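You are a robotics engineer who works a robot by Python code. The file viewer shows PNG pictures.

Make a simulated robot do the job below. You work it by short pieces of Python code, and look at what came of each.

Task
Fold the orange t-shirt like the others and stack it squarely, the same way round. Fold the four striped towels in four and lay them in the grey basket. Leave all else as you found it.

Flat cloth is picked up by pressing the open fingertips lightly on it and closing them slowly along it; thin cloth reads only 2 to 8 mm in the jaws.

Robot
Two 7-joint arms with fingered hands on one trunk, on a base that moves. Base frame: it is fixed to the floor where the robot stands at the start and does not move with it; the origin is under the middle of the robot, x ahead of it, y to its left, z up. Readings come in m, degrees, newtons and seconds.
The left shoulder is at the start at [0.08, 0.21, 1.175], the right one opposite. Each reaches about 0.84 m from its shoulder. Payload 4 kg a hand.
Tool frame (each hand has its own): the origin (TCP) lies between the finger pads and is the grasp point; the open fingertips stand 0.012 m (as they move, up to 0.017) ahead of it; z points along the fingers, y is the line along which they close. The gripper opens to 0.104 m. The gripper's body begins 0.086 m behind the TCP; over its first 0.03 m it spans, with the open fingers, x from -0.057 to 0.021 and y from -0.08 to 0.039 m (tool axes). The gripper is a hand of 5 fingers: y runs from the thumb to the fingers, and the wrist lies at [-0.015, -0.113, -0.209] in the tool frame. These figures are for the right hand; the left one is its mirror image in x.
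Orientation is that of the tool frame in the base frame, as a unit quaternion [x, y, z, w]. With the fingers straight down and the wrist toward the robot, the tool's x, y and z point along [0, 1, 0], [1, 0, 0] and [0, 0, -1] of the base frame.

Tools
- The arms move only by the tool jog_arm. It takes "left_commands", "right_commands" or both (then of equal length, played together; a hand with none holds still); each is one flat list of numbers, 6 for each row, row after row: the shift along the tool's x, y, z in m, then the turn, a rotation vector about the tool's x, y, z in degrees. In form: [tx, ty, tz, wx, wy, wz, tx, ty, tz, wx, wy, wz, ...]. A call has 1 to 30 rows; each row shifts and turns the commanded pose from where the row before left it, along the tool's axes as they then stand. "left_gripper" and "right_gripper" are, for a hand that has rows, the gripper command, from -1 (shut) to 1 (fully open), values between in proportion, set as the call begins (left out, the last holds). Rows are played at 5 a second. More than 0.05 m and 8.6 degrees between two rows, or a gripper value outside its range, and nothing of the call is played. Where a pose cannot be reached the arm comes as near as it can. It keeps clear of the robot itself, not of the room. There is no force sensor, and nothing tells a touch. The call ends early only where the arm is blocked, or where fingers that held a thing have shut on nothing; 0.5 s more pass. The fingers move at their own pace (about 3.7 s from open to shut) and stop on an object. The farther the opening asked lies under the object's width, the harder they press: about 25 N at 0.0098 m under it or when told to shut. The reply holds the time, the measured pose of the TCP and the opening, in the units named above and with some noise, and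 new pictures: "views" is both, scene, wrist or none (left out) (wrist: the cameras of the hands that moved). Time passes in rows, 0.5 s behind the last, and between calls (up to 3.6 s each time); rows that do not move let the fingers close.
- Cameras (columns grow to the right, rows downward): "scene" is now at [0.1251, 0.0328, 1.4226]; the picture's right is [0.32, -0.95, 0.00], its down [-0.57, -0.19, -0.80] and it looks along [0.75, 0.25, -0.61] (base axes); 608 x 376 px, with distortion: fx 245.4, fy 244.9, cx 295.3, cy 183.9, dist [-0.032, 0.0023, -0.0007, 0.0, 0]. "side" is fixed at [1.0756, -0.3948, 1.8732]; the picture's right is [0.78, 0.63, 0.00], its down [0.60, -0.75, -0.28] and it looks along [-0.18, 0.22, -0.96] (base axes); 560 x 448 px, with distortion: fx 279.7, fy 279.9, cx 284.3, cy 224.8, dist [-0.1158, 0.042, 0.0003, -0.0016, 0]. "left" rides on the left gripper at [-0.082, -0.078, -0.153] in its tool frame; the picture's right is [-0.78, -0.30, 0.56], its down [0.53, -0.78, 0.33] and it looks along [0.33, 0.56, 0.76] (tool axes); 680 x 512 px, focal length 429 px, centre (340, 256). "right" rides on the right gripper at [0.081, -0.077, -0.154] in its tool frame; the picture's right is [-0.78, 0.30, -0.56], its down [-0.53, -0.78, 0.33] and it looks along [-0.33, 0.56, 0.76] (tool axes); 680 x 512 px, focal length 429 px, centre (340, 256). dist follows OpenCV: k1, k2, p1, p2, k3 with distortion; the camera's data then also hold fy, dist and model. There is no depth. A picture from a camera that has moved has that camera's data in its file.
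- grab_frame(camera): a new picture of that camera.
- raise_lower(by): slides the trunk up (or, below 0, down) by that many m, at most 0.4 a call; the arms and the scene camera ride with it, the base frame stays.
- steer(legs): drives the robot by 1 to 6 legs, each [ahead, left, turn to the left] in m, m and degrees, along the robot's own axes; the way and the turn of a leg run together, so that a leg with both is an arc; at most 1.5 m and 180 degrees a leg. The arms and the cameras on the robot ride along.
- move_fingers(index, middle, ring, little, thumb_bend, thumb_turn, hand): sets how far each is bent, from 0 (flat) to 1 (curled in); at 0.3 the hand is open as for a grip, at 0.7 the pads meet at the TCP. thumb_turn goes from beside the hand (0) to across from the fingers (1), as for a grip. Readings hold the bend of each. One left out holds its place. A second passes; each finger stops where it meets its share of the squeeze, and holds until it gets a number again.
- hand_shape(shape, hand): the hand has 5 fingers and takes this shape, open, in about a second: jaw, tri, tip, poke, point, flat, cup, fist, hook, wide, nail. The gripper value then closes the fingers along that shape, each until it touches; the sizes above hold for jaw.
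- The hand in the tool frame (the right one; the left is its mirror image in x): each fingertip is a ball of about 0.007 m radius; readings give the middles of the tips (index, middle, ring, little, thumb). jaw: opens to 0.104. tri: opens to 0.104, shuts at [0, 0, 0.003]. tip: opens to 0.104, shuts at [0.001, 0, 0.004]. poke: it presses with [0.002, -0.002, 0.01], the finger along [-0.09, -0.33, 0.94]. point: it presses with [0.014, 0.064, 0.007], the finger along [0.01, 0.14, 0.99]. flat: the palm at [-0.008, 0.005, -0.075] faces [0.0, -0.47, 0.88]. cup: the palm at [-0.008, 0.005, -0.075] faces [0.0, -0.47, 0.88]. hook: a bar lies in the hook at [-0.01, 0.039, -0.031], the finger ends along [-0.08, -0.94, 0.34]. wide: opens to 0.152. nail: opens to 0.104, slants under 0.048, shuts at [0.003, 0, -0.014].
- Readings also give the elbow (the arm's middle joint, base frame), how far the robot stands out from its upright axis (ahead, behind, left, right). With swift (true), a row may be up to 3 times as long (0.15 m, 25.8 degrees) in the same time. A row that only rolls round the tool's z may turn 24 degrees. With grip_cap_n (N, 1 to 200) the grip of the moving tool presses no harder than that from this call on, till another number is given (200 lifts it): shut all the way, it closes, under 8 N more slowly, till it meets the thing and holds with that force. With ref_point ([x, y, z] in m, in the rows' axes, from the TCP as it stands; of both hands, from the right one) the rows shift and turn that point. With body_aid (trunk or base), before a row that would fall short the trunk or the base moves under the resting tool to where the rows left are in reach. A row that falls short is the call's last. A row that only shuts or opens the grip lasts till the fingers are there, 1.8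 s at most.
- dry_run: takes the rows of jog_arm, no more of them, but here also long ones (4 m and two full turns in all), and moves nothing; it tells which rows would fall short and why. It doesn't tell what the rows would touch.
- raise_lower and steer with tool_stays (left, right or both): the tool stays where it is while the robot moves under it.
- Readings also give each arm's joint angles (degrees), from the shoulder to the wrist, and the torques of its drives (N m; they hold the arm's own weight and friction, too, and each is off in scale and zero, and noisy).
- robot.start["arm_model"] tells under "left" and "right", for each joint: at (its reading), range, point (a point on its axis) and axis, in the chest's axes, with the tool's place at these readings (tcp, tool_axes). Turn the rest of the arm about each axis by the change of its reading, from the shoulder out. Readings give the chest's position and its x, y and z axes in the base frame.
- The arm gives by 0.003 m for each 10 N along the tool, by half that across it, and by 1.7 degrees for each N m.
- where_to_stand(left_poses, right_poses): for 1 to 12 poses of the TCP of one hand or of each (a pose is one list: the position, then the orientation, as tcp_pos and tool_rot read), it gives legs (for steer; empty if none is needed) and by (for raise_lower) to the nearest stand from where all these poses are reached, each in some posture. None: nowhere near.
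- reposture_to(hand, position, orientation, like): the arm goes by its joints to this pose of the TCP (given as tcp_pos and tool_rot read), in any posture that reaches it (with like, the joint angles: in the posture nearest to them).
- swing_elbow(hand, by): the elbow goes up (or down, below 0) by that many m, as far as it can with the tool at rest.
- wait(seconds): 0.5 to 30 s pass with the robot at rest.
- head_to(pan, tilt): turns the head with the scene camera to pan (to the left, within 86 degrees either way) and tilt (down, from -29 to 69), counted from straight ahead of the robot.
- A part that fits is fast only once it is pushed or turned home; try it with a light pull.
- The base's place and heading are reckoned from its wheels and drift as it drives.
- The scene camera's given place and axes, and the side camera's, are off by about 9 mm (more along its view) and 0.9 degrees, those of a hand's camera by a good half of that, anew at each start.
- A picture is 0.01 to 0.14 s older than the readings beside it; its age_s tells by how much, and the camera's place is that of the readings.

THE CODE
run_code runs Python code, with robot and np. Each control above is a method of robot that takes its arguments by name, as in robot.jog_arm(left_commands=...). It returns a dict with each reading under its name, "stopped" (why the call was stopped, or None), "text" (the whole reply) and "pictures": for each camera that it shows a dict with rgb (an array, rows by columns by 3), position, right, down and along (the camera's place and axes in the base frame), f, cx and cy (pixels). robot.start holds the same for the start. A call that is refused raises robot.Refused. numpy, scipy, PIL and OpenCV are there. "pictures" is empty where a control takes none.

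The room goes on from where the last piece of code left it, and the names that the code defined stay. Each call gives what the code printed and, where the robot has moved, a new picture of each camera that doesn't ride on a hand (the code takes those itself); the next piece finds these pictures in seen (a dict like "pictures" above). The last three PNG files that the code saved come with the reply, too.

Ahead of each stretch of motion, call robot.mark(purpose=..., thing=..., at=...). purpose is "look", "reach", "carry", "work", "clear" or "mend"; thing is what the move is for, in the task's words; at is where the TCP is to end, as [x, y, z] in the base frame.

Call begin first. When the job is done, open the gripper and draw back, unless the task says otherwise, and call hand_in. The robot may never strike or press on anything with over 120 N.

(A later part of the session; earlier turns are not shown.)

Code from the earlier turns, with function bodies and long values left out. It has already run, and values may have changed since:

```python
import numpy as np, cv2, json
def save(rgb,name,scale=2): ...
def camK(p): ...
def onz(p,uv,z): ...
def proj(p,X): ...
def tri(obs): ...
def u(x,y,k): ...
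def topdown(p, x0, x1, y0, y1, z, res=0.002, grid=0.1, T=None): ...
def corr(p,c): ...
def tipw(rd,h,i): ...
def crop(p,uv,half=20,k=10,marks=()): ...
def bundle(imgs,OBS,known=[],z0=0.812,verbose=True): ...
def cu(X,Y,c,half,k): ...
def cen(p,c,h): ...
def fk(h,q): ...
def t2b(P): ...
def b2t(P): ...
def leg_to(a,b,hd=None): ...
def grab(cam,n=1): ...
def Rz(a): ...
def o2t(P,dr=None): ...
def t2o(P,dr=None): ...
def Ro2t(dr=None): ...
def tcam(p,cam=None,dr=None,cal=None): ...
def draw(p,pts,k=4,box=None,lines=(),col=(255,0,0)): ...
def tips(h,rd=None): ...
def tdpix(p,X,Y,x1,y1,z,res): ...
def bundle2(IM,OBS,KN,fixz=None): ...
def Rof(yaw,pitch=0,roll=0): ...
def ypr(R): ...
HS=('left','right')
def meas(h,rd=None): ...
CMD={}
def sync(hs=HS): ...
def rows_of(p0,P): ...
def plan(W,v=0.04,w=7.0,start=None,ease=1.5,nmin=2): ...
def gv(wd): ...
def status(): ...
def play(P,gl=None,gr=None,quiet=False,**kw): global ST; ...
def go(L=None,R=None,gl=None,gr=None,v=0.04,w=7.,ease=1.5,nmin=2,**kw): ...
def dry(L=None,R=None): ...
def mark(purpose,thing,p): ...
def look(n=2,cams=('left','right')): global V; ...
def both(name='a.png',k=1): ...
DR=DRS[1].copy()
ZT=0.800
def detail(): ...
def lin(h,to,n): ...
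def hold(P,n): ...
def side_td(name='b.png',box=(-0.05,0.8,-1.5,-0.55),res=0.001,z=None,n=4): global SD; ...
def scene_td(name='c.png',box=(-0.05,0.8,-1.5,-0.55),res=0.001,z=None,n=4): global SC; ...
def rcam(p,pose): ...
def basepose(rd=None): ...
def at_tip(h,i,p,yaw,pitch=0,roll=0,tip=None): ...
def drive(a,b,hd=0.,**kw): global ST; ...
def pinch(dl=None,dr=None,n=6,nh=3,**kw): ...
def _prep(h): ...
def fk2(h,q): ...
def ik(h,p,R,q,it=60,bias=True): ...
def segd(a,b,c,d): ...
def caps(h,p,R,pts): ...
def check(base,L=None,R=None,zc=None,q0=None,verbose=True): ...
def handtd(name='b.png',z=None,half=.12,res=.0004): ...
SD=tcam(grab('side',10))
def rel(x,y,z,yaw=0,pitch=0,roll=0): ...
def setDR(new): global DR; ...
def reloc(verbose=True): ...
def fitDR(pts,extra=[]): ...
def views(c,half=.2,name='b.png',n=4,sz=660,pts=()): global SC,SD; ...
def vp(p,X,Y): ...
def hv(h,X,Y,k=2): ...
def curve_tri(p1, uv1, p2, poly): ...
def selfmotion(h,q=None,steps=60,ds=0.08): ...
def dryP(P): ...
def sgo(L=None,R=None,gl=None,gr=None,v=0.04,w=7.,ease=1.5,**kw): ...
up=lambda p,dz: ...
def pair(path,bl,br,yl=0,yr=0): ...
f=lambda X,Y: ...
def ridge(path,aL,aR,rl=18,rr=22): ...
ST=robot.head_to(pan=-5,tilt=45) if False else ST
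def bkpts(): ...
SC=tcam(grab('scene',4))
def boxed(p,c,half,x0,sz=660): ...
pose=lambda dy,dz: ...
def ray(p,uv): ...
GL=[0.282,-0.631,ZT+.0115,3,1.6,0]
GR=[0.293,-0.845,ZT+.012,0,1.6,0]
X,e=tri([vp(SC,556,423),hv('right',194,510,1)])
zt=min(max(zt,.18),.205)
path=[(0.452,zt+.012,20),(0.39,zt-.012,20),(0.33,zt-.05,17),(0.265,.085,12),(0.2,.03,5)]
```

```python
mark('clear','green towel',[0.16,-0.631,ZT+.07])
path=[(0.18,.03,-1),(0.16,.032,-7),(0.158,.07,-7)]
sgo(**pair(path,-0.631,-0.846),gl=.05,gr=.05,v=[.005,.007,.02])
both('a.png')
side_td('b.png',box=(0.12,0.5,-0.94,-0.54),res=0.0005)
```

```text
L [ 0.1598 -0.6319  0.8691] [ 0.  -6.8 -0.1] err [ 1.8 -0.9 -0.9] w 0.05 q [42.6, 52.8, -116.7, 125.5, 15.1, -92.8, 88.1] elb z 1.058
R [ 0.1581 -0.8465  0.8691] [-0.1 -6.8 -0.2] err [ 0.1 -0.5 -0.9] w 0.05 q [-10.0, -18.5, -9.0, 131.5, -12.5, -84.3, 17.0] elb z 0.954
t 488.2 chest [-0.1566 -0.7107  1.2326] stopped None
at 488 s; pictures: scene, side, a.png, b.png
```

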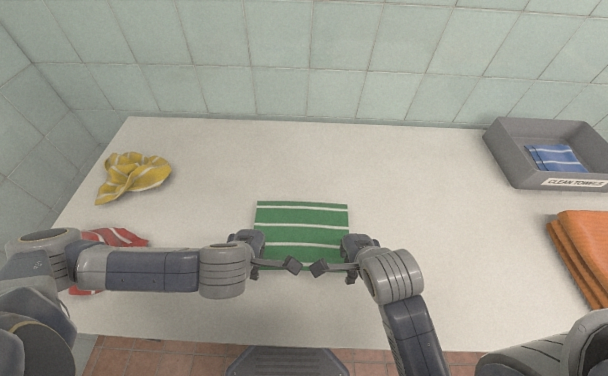

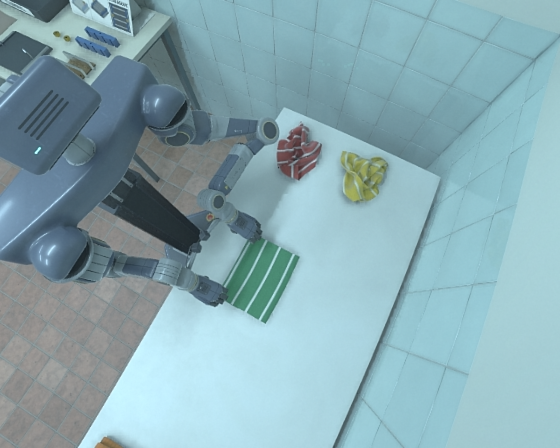

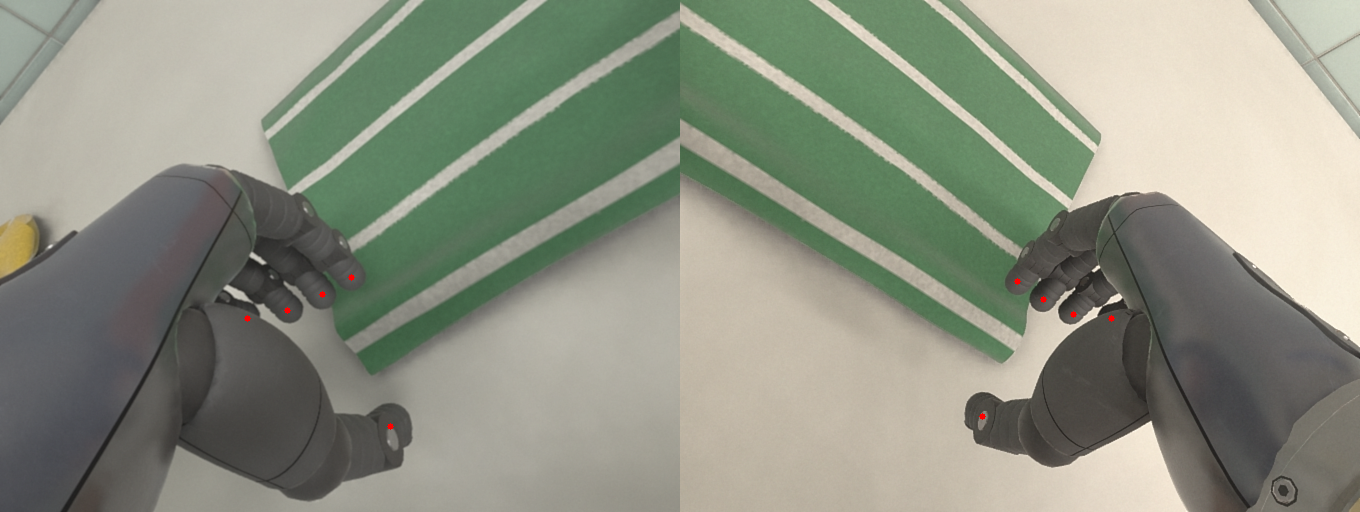

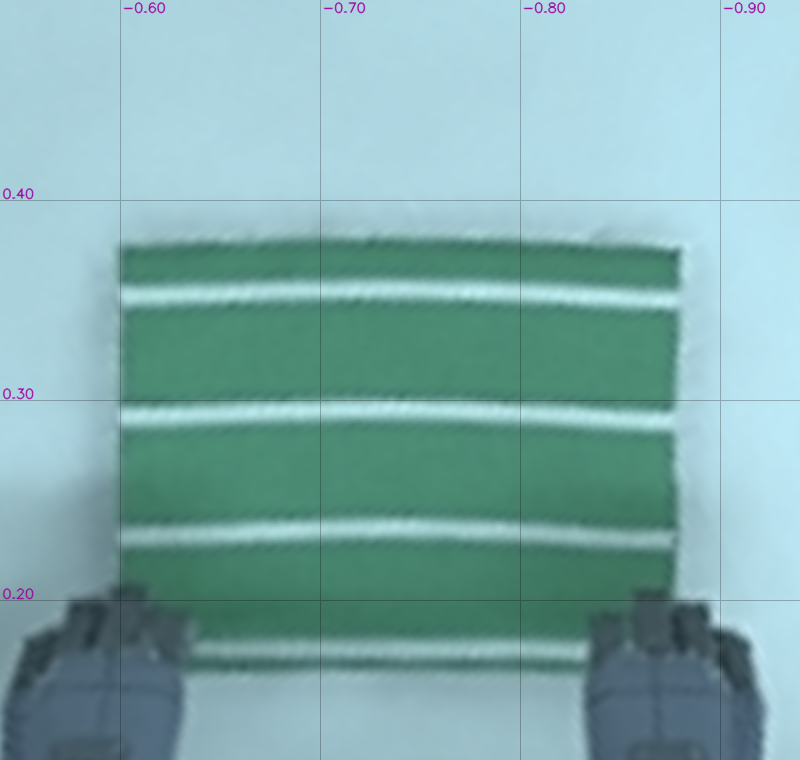

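```python
def second(aL,aR,bL,bR):
    global GL,GR
    GL=[aL,bL,ZT+.013,-90,3,8]; GR=[aR,bR,ZT+.013,90,3,-8]
    l,r=CMD['left'],CMD['right']
    WL=[[l[0]+.03,l[1]-.025,ZT+.08,-40,0,3],[aL-.005,bL+.022,ZT+.07,-80,3,7],up(GL,.03),GL]
    WR=[[r[0]+.11,r[1]+.022,ZT+.085,40,0,-3],[aR-.007,bR-.025,ZT+.07,80,3,-7],up(GR,.03),GR]
    sgo(L=WL,R=WR,gl=.06,gr=.06,v=[.03,.03,.025,.01],quiet=True)
mark('reach','green towel middle line',[0.21,-0.733,ZT+.013])
second(0.210,0.327,-0.733,-0.739)
mark('work','green towel second fold',up(GL,.16))
pinch(0,0,n=9,nh=2,quiet=True)
sgo(L=[up(GL,.05)],R=[up(GR,.05)],v=.015)
both('a.png')
views((0.27,-0.74,ZT+.03),0.2,'c.png',n=2)
```

```text
L [ 0.2117 -0.7333  0.8626] [-89.9   3.    8.4] err [ 1.7 -0.3 -0.4] w 0.0 q [17.1, 95.6, -134.7, 103.5, 45.6, -6.1, 30.1] elb z 1.276
R [ 0.3273 -0.739   0.8626] [90.2  2.9 -8.1] err [ 0.3 -0.  -0.4] w 0.0 q [-5.0, 25.4, -3.3, 83.0, 39.4, -92.0, -76.2] elb z 0.953
t 498.7 chest [-0.1551 -0.7107  1.2329] stopped None
at 499 s; pictures: scene, side, a.png, c.png
```

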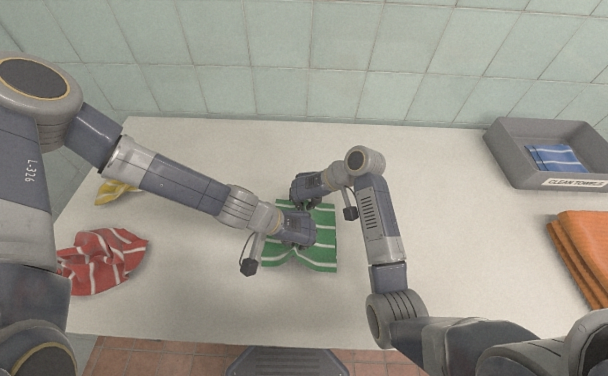

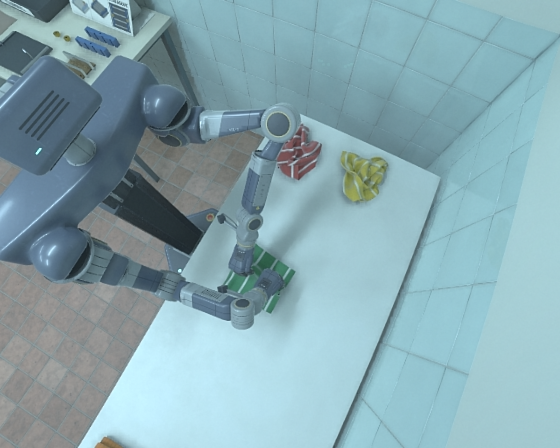

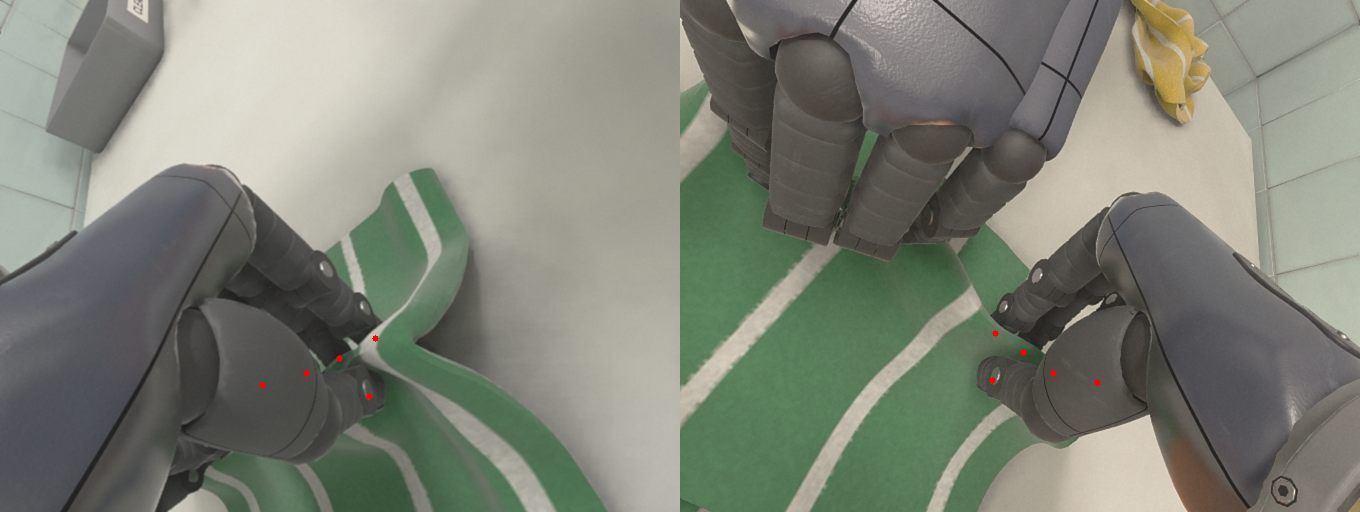

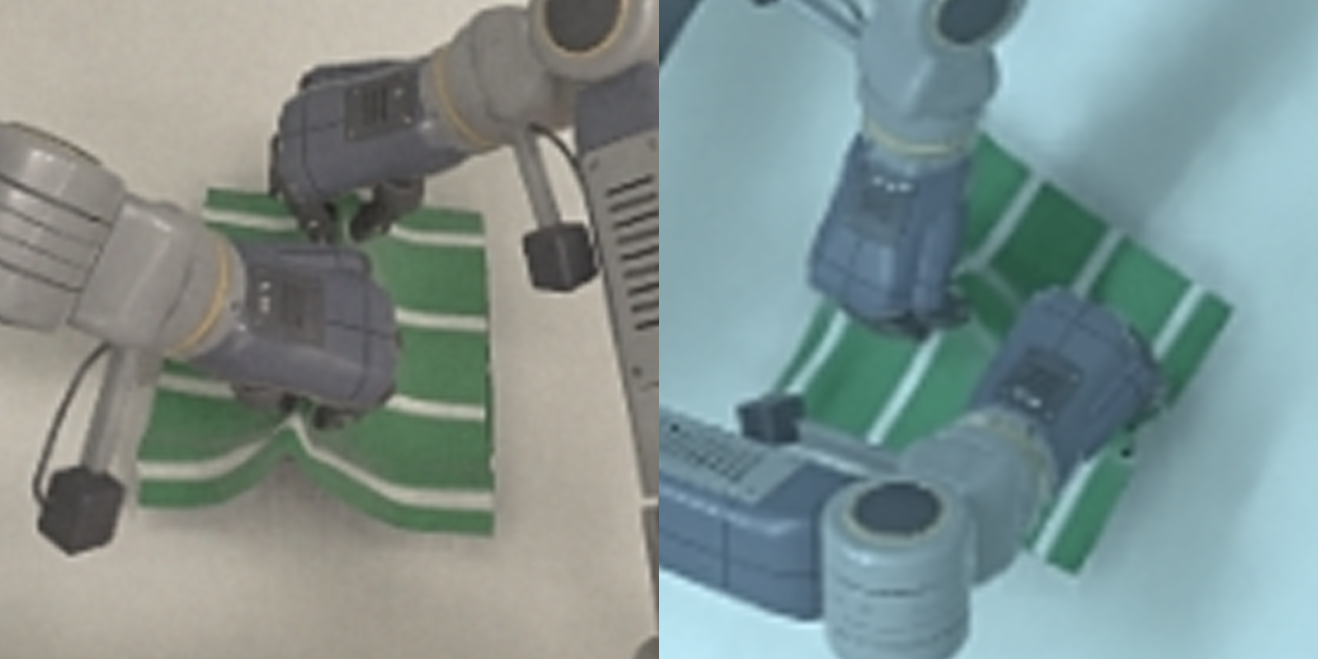

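```python
x,y,h=basepose()
WL=[up(GL,.11),[0.235,-0.735,ZT+.168,-90,0,10],[x+.54,y+.10,ZT+.17,-90,0,18]]
WR=[up(GR,.11),[0.353,-0.737,ZT+.168,90,0,-10],[x+.658,y+.10,ZT+.17,90,0,-22]]
mark('carry','green towel',[0.518,-1.39,ZT+.17])
sgo(L=WL,R=WR,v=[.018,.018,.025])
both('a.png')
views((x+.6,y+.1,ZT+.1),0.2,'c.png',n=1)
```

```text
L [ 0.3829 -0.6076  0.9698] [-90.1   0.1  18.1] err [ 1.3  0.5 -0.2] w 0.0 q [40.0, 63.0, -71.2, 85.2, 82.0, -69.5, -61.7] elb z 1.091
R [ 0.4998 -0.6071  0.9692] [ 90.2   0.  -22. ] err [ 0.2  1.  -0.8] w 0.0 q [-17.5, 63.0, -7.9, 41.4, 34.3, -71.1, -75.0] elb z 1.079
t 504.9 chest [-0.1542 -0.7097  1.2328] stopped None
at 507 s; pictures: scene, side, a.png, c.png
```

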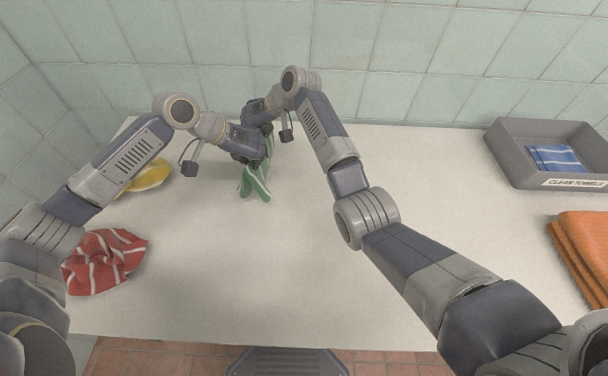

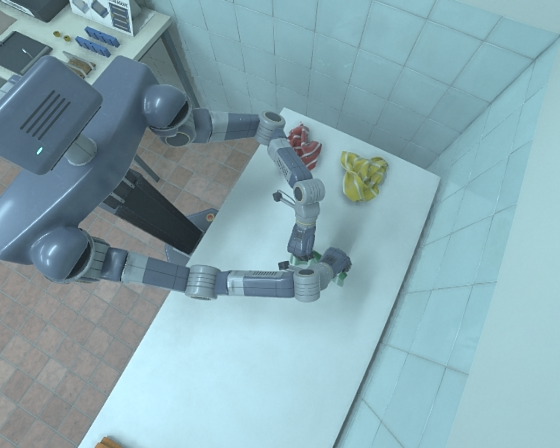

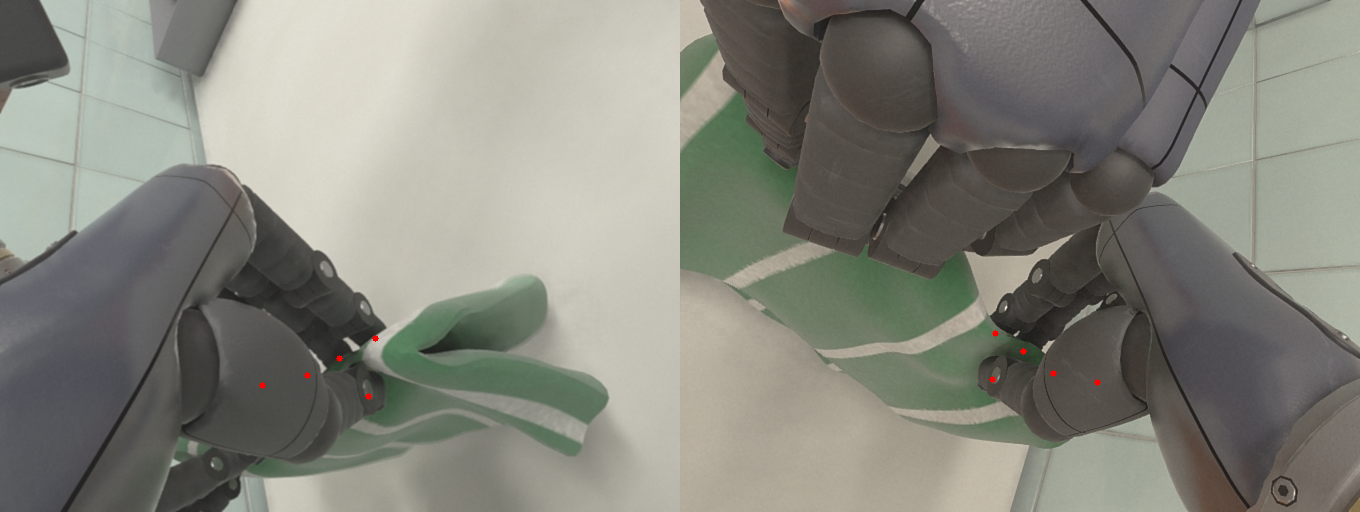

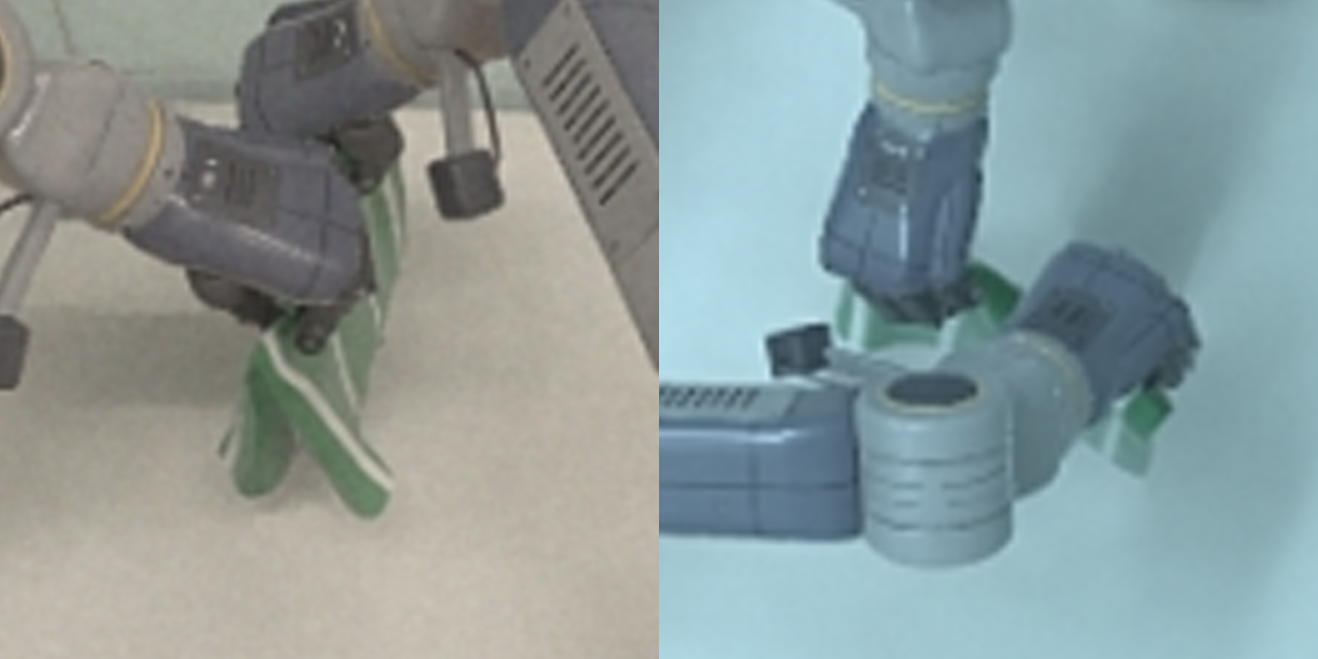

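```python
drive(-0.02,-1.475,0)
setDR(fitDR(reloc())); print('DR',DR, basepose()); status()
SC=tcam(grab('scene',4)); look(2)
save(draw(SC,bkpts(),6,(220,120,430,235)),'a.png',1)
save(draw(V['left'],bkpts(),1.5),'b.png',1)
```

```text
base [-0.0207 -1.4579  0.0035] None
L [ 0.5194 -1.3645  0.9699] [-91.1  -0.   18.1] err [0. 0. 0.] w 0.0 q [40.0, 63.0, -71.2, 85.3, 81.9, -69.5, -61.5] elb z 1.091
R [ 0.6365 -1.3655  0.9693] [ 89.2   0.1 -22. ] err [0. 0. 0.] w 0.0 q [-17.5, 62.9, -7.9, 41.5, 34.3, -71.1, -75.0] elb z 1.079
t 511.2 chest [-0.019  -1.4578  1.2328] stopped None
DR [ 0.0028 -0.0172  0.0053] [-0.016  -1.4724  0.0062]
L [ 0.5239 -1.3776  0.9699] [-91.   -0.   18.1] err [-0.  0.  0.] w 0.0 q [40.0, 63.0, -71.2, 85.3, 81.9, -69.5, -61.5] elb z 1.091
R [ 0.641  -1.3783  0.9693] [ 89.4   0.1 -22. ] err [-0.  0.  0.] w 0.0 q [-17.5, 62.9, -7.9, 41.5, 34.3, -71.1, -75.0] elb z 1.079
t 511.2 chest [-0.0142 -1.4724  1.2328] stopped None
at 515 s; pictures: scene, side, a.png, b.png
```

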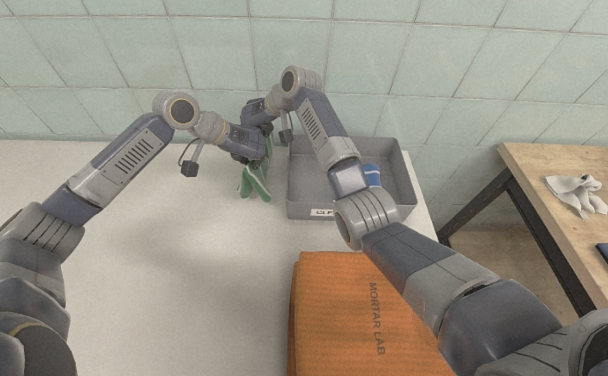

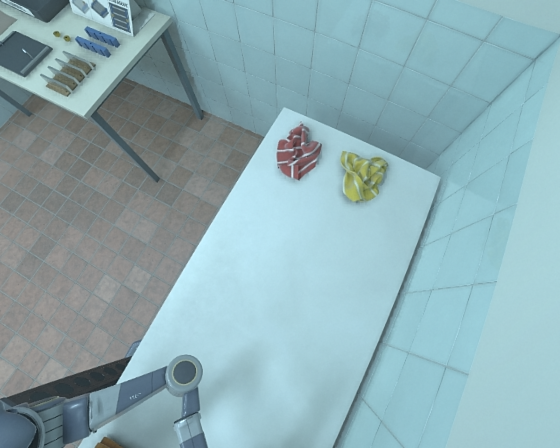

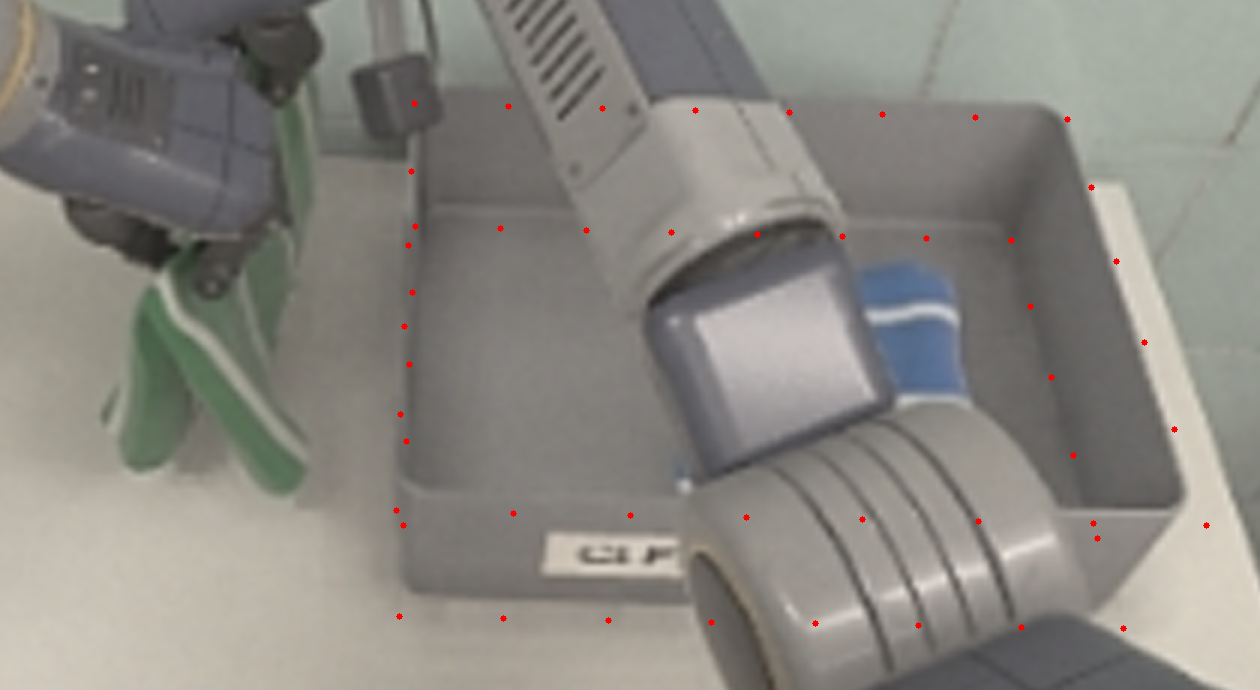

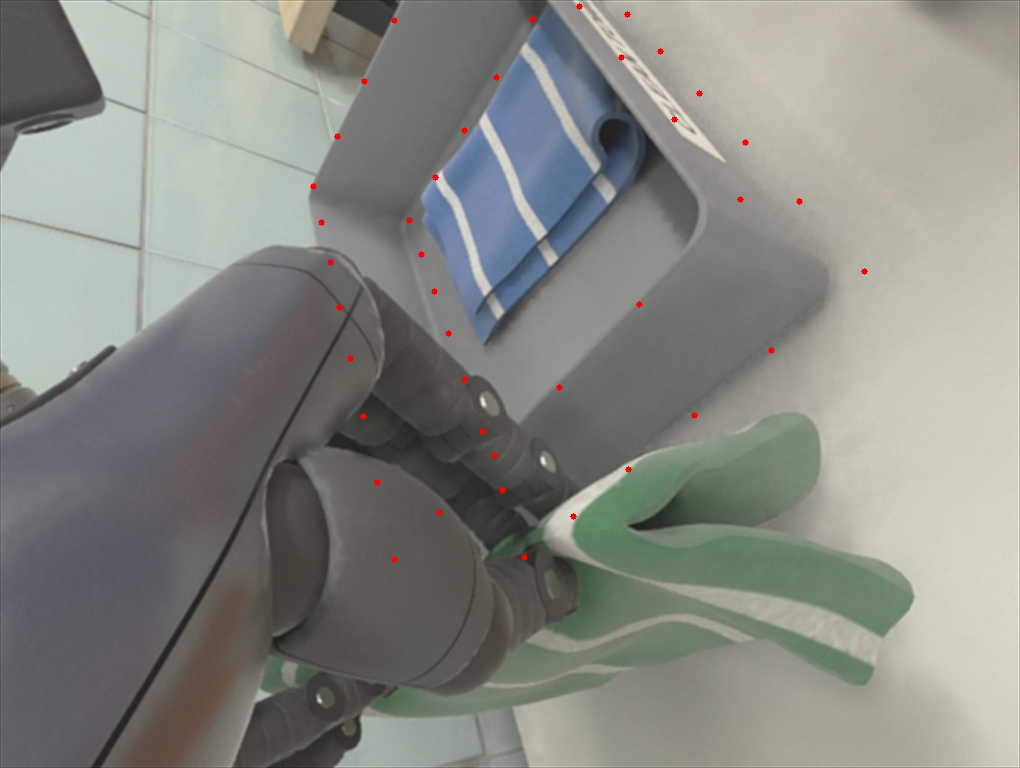

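```python
BK=dict(a0=.459,a1=.724,b0=-1.461,b1=-1.815,h=.098)
path=[(-1.425,.145,-4),(-1.47,.134,-8),(-1.53,.118,-10),(-1.585,.085,-10),(-1.607,.05,-8)]
mark('carry','green towel',[0.528,-1.607,ZT+.05])
sgo(**ridge(path,0.528,0.646),v=[.018,.018,.018,.016,.012])
both('a.png')
SC=tcam(grab('scene',2)); save(draw(SC,[],6,(250,110,430,235)),'b.png',1)
```

```text
L [ 0.5281 -1.6053  0.8503] [-90.   -7.8  18.2] err [0.1 1.7 0.3] w 0.0 q [-4.3, 61.9, -75.8, 54.7, 63.6, -51.1, -42.2] elb z 1.088
R [ 0.646  -1.6067  0.85  ] [ 90.1   8.2 -22.1] err [-0.   0.3  0. ] w 0.0 q [7.1, 50.7, 1.3, 36.8, 48.0, -76.4, -111.3] elb z 1.027
t 519.1 chest [-0.0146 -1.4715  1.2329] stopped None
at 519 s; pictures: scene, side, a.png, b.png
```

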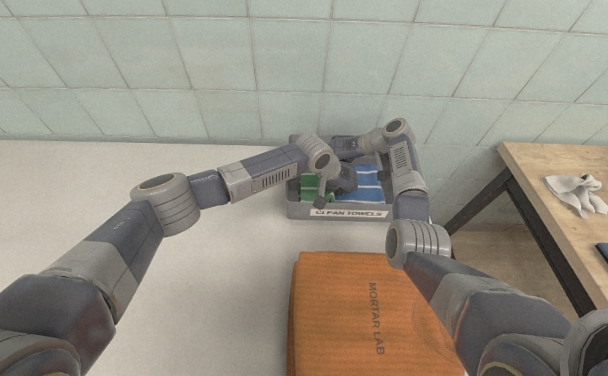

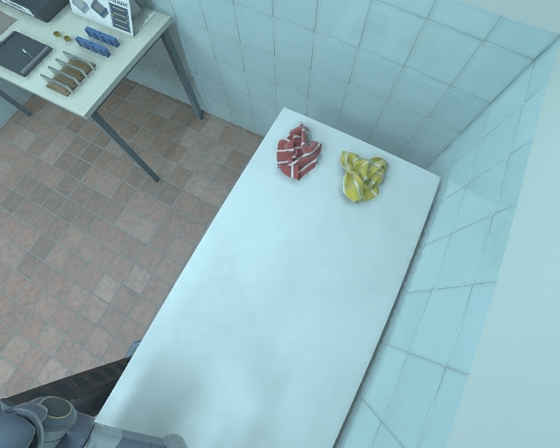

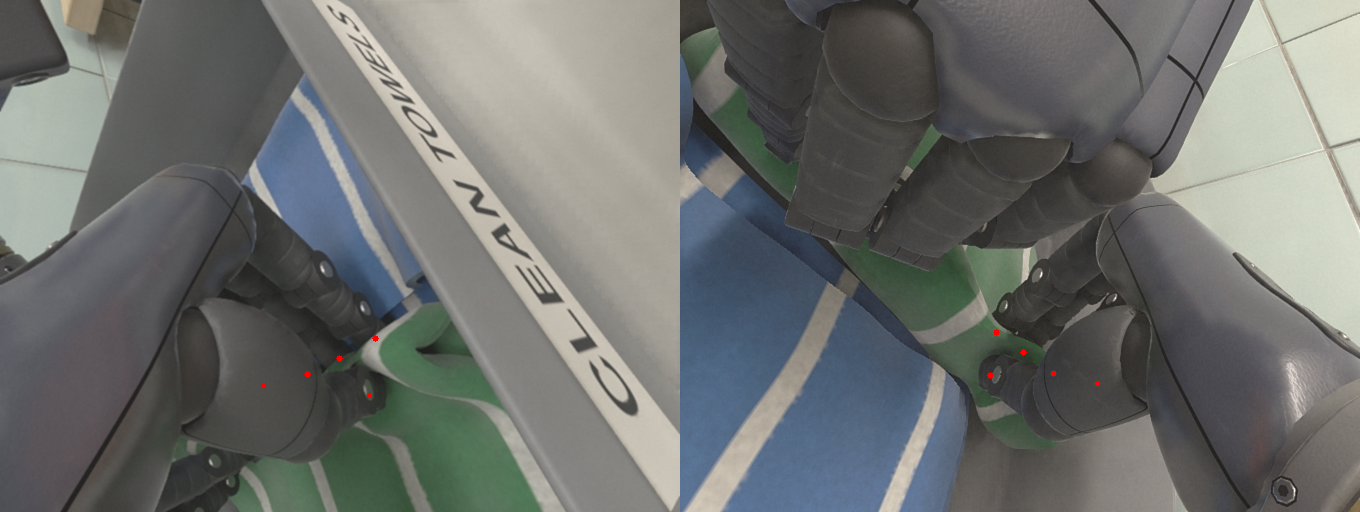

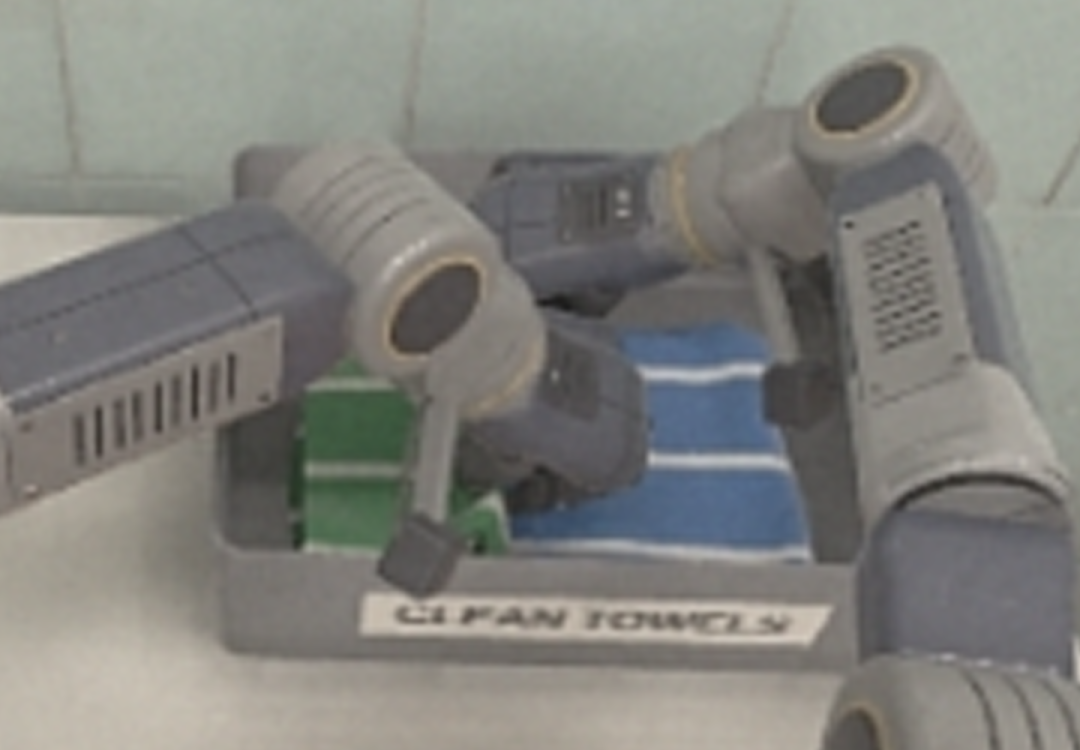

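```python
mark('clear','green towel',[0.5,-1.55,ZT+.18])
sgo(**ridge([(-1.62,.046,-2),(-1.636,.048,5),(-1.636,.085,6)],0.528,0.646),gl=.04,gr=.04,v=[.004,.006,.015],quiet=True)
sgo(L=[[0.524,-1.62,ZT+.135,-86,4,15],[0.48,-1.47,ZT+.18,-60,0,6]],R=[[0.64,-1.645,ZT+.135,86,-4,-20],[0.55,-1.70,ZT+.19,35,0,-5]],v=.03)
both('a.png')
SC=tcam(grab('scene',4))
save(np.hstack([topdown(p,.43,.75,-1.83,-1.44,ZT+.025,res=.0006,grid=.05) for p in (SC,V['left'])]),'c.png',1)
```

```text
L [ 0.4803 -1.4675  0.9794] [-59.9   0.4   6. ] err [ 0.3  2.5 -0.6] w 0.0405 q [28.0, 62.5, -73.0, 95.9, 58.3, -70.2, -2.7] elb z 1.089
R [ 0.5496 -1.6988  0.99  ] [35.2 -0.1 -5.1] err [-0.4  1.2  0. ] w 0.0398 q [9.6, 40.9, 3.3, 89.3, 21.5, -99.5, -39.8] elb z 0.993
t 525.0 chest [-0.0151 -1.4709  1.2329] stopped None
at 525 s; pictures: scene, side, a.png, c.png
```

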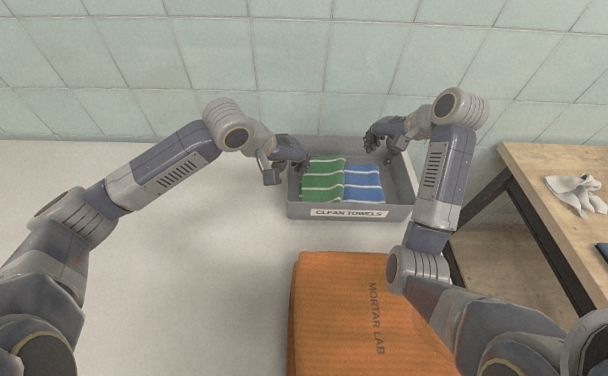

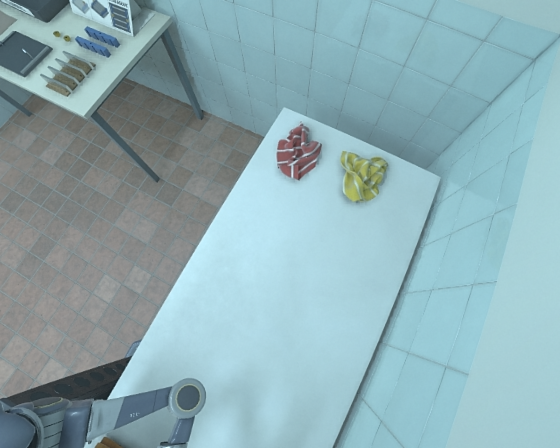

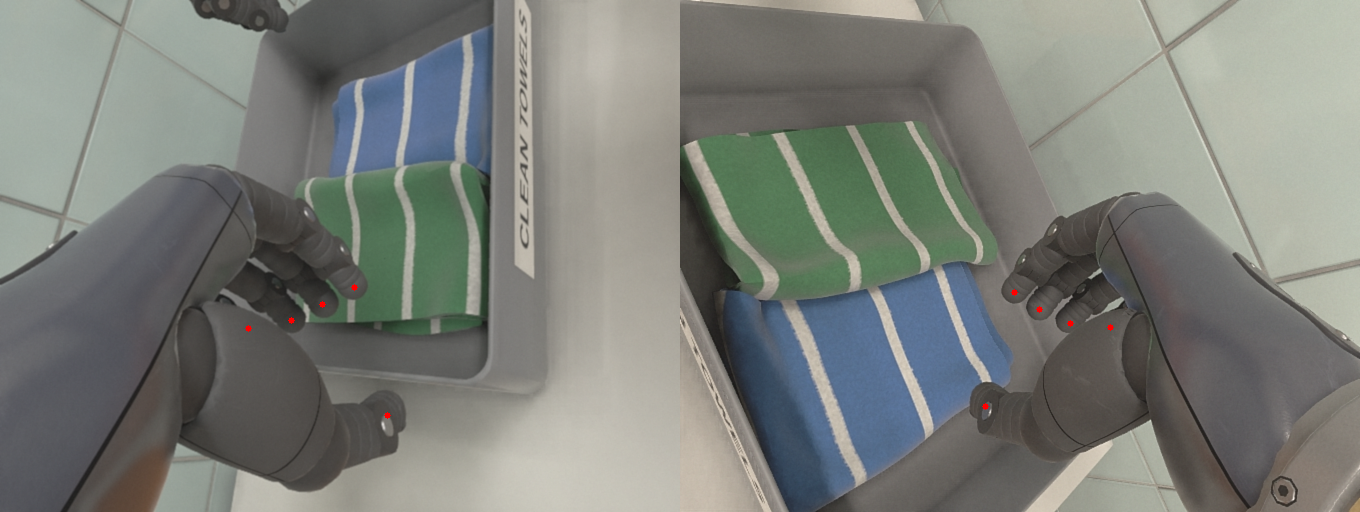

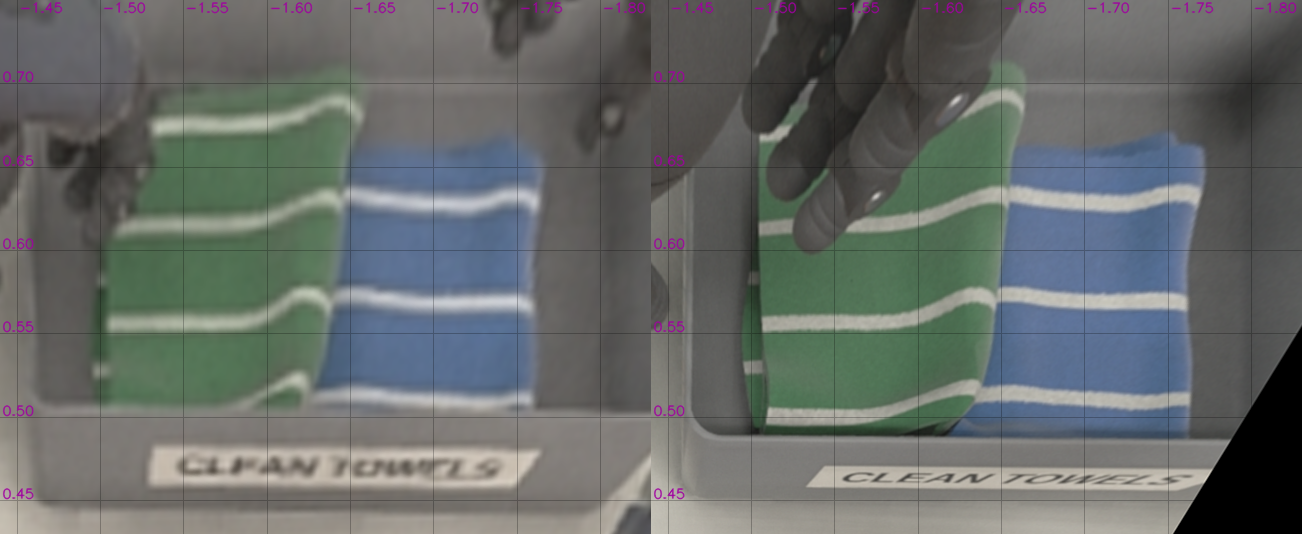

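```python
mark('reach','red towel',[0.2,-0.3,ZT+.05])
drive(-0.27,-0.46,0)
setDR(fitDR(reloc())); print('DR',DR, basepose()); status()
views((0.17,-0.19,ZT+.02),0.17,'b.png',n=8)
S0=dict(SC); D0=dict(SD)
views((0.45,-0.17,ZT+.02),0.17,'c.png',n=8)
S1=dict(SC); D1=dict(SD)
```

```text
base [-0.2618 -0.4744 -0.0061] None
L [ 0.2364 -0.4763  0.9802] [-60.8   0.2   6. ] err [0. 0. 0.] w 0.0405 q [27.8, 62.7, -72.9, 95.8, 58.4, -70.4, -2.6] elb z 1.09
R [ 0.3029 -0.7084  0.9903] [34.3 -0.  -5.1] err [0. 0. 0.] w 0.0398 q [9.6, 40.9, 3.3, 89.3, 21.5, -99.6, -39.8] elb z 0.993
t 530.7 chest [-0.2588 -0.4728  1.2329] stopped None
DR [ 0.0028 -0.0052  0.0074] [-0.263  -0.4624 -0.004 ]
L [ 0.2352 -0.4633  0.9802] [-60.7   0.2   6. ] err [-0.  0.  0.] w 0.0405 q [27.8, 62.7, -72.9, 95.8, 58.4, -70.4, -2.6] elb z 1.09
R [ 0.3022 -0.6952  0.9903] [34.5 -0.  -5.1] err [-0.  0.  0.] w 0.0398 q [9.6, 40.9, 3.3, 89.3, 21.5, -99.6, -39.8] elb z 0.993
t 530.7 chest [-0.26   -0.4609  1.2329] stopped None
at 531 s; pictures: scene, side, b.png, c.png
```

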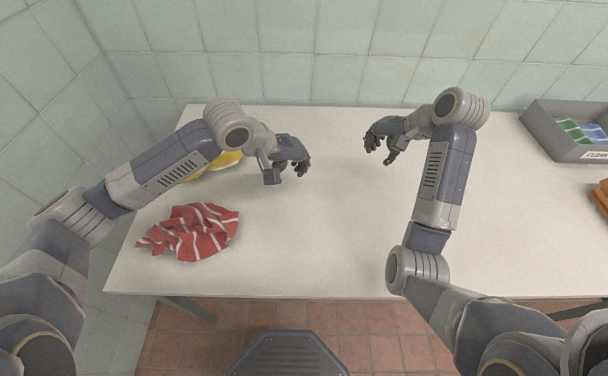

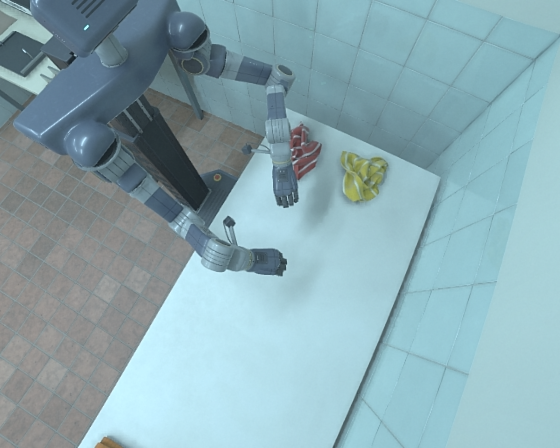

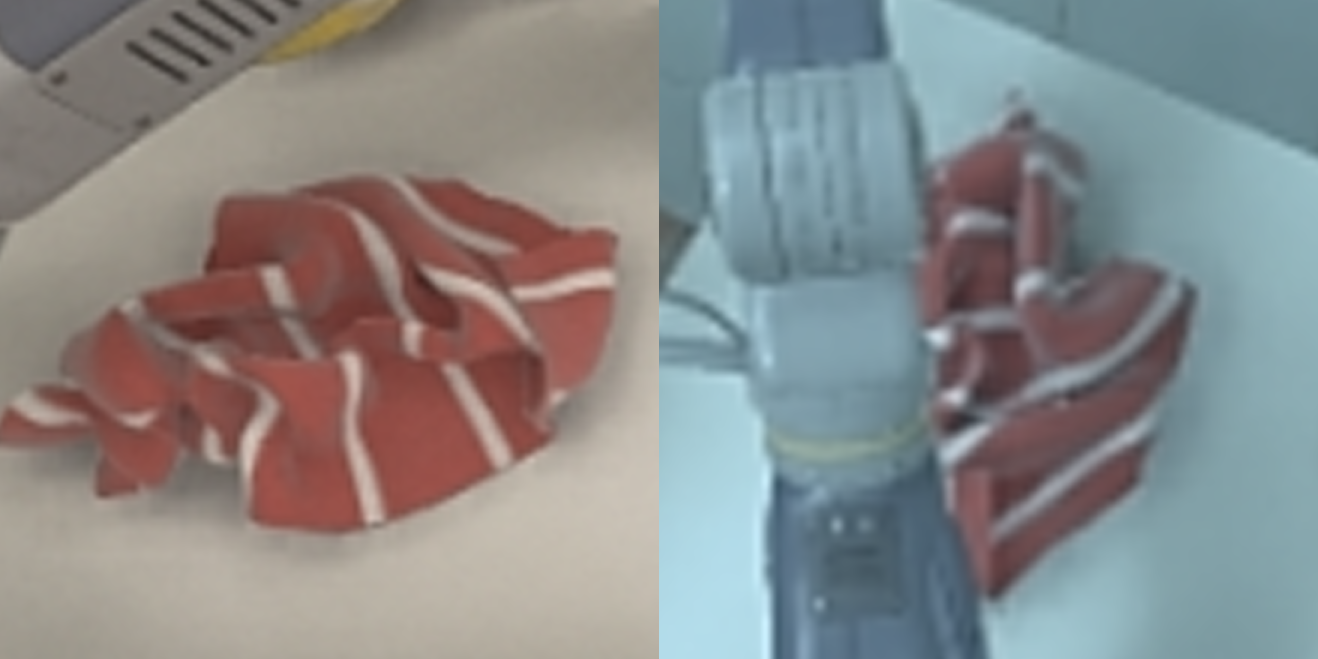

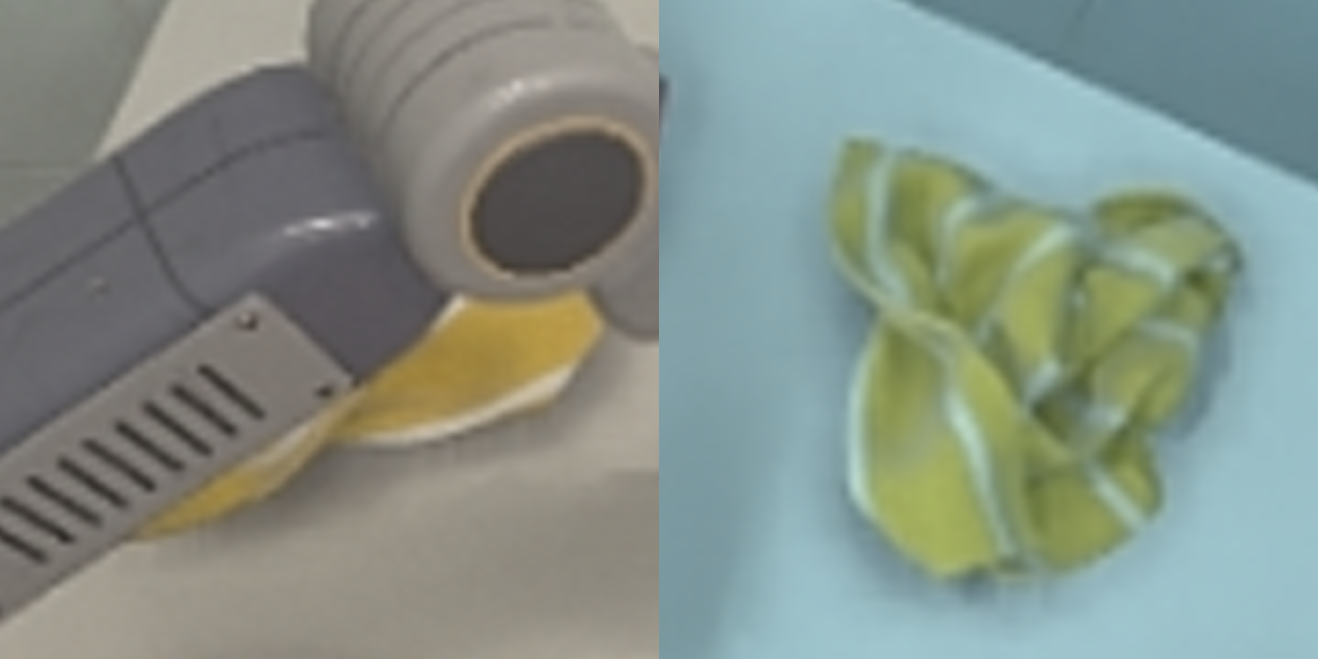

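```python
bp=basepose()*[1,1,57.3]
W=[[0.17,-0.27,ZT+.17,-25,0,3],[0.115,-0.055,ZT+.10,10,0,0]]
q=check(bp,L=W)
sgo(L=W,v=.035)
print(ST['left_elbow'] if 'left_elbow' in ST else [k for k in ST if 'elbow' in k])
look(3); save(draw(V['left'],[],2),'a.png',1)
views((0.13,-0.12,ZT+.02),0.12,'c.png',n=6)
```

```text
0 l err 0.000 lim j4  26 d 0.26 elbz 1.05 body 0.19 | 
1 l err 0.000 lim j1   5 d 0.30 elbz 1.22 body 0.21 | 
L [ 0.1144 -0.055   0.8997] [ 9.9 -0.2 -0.1] err [-0.6  0.  -0.3] w 0.0405 q [106.0, 16.9, -67.0, 114.4, 30.3, -84.9, -17.5] elb z 0.944
R [ 0.3019 -0.6951  0.9902] [34.5 -0.  -5.1] err [-0.3  0.2 -0.1] w 0.0398 q [9.6, 40.9, 3.3, 89.1, 21.5, -99.4, -39.8] elb z 0.993
t 534.3 chest [-0.2612 -0.4607  1.2329] stopped None
[0.343, 0.087, 0.944]
at 534 s; pictures: scene, side, a.png, c.png
```

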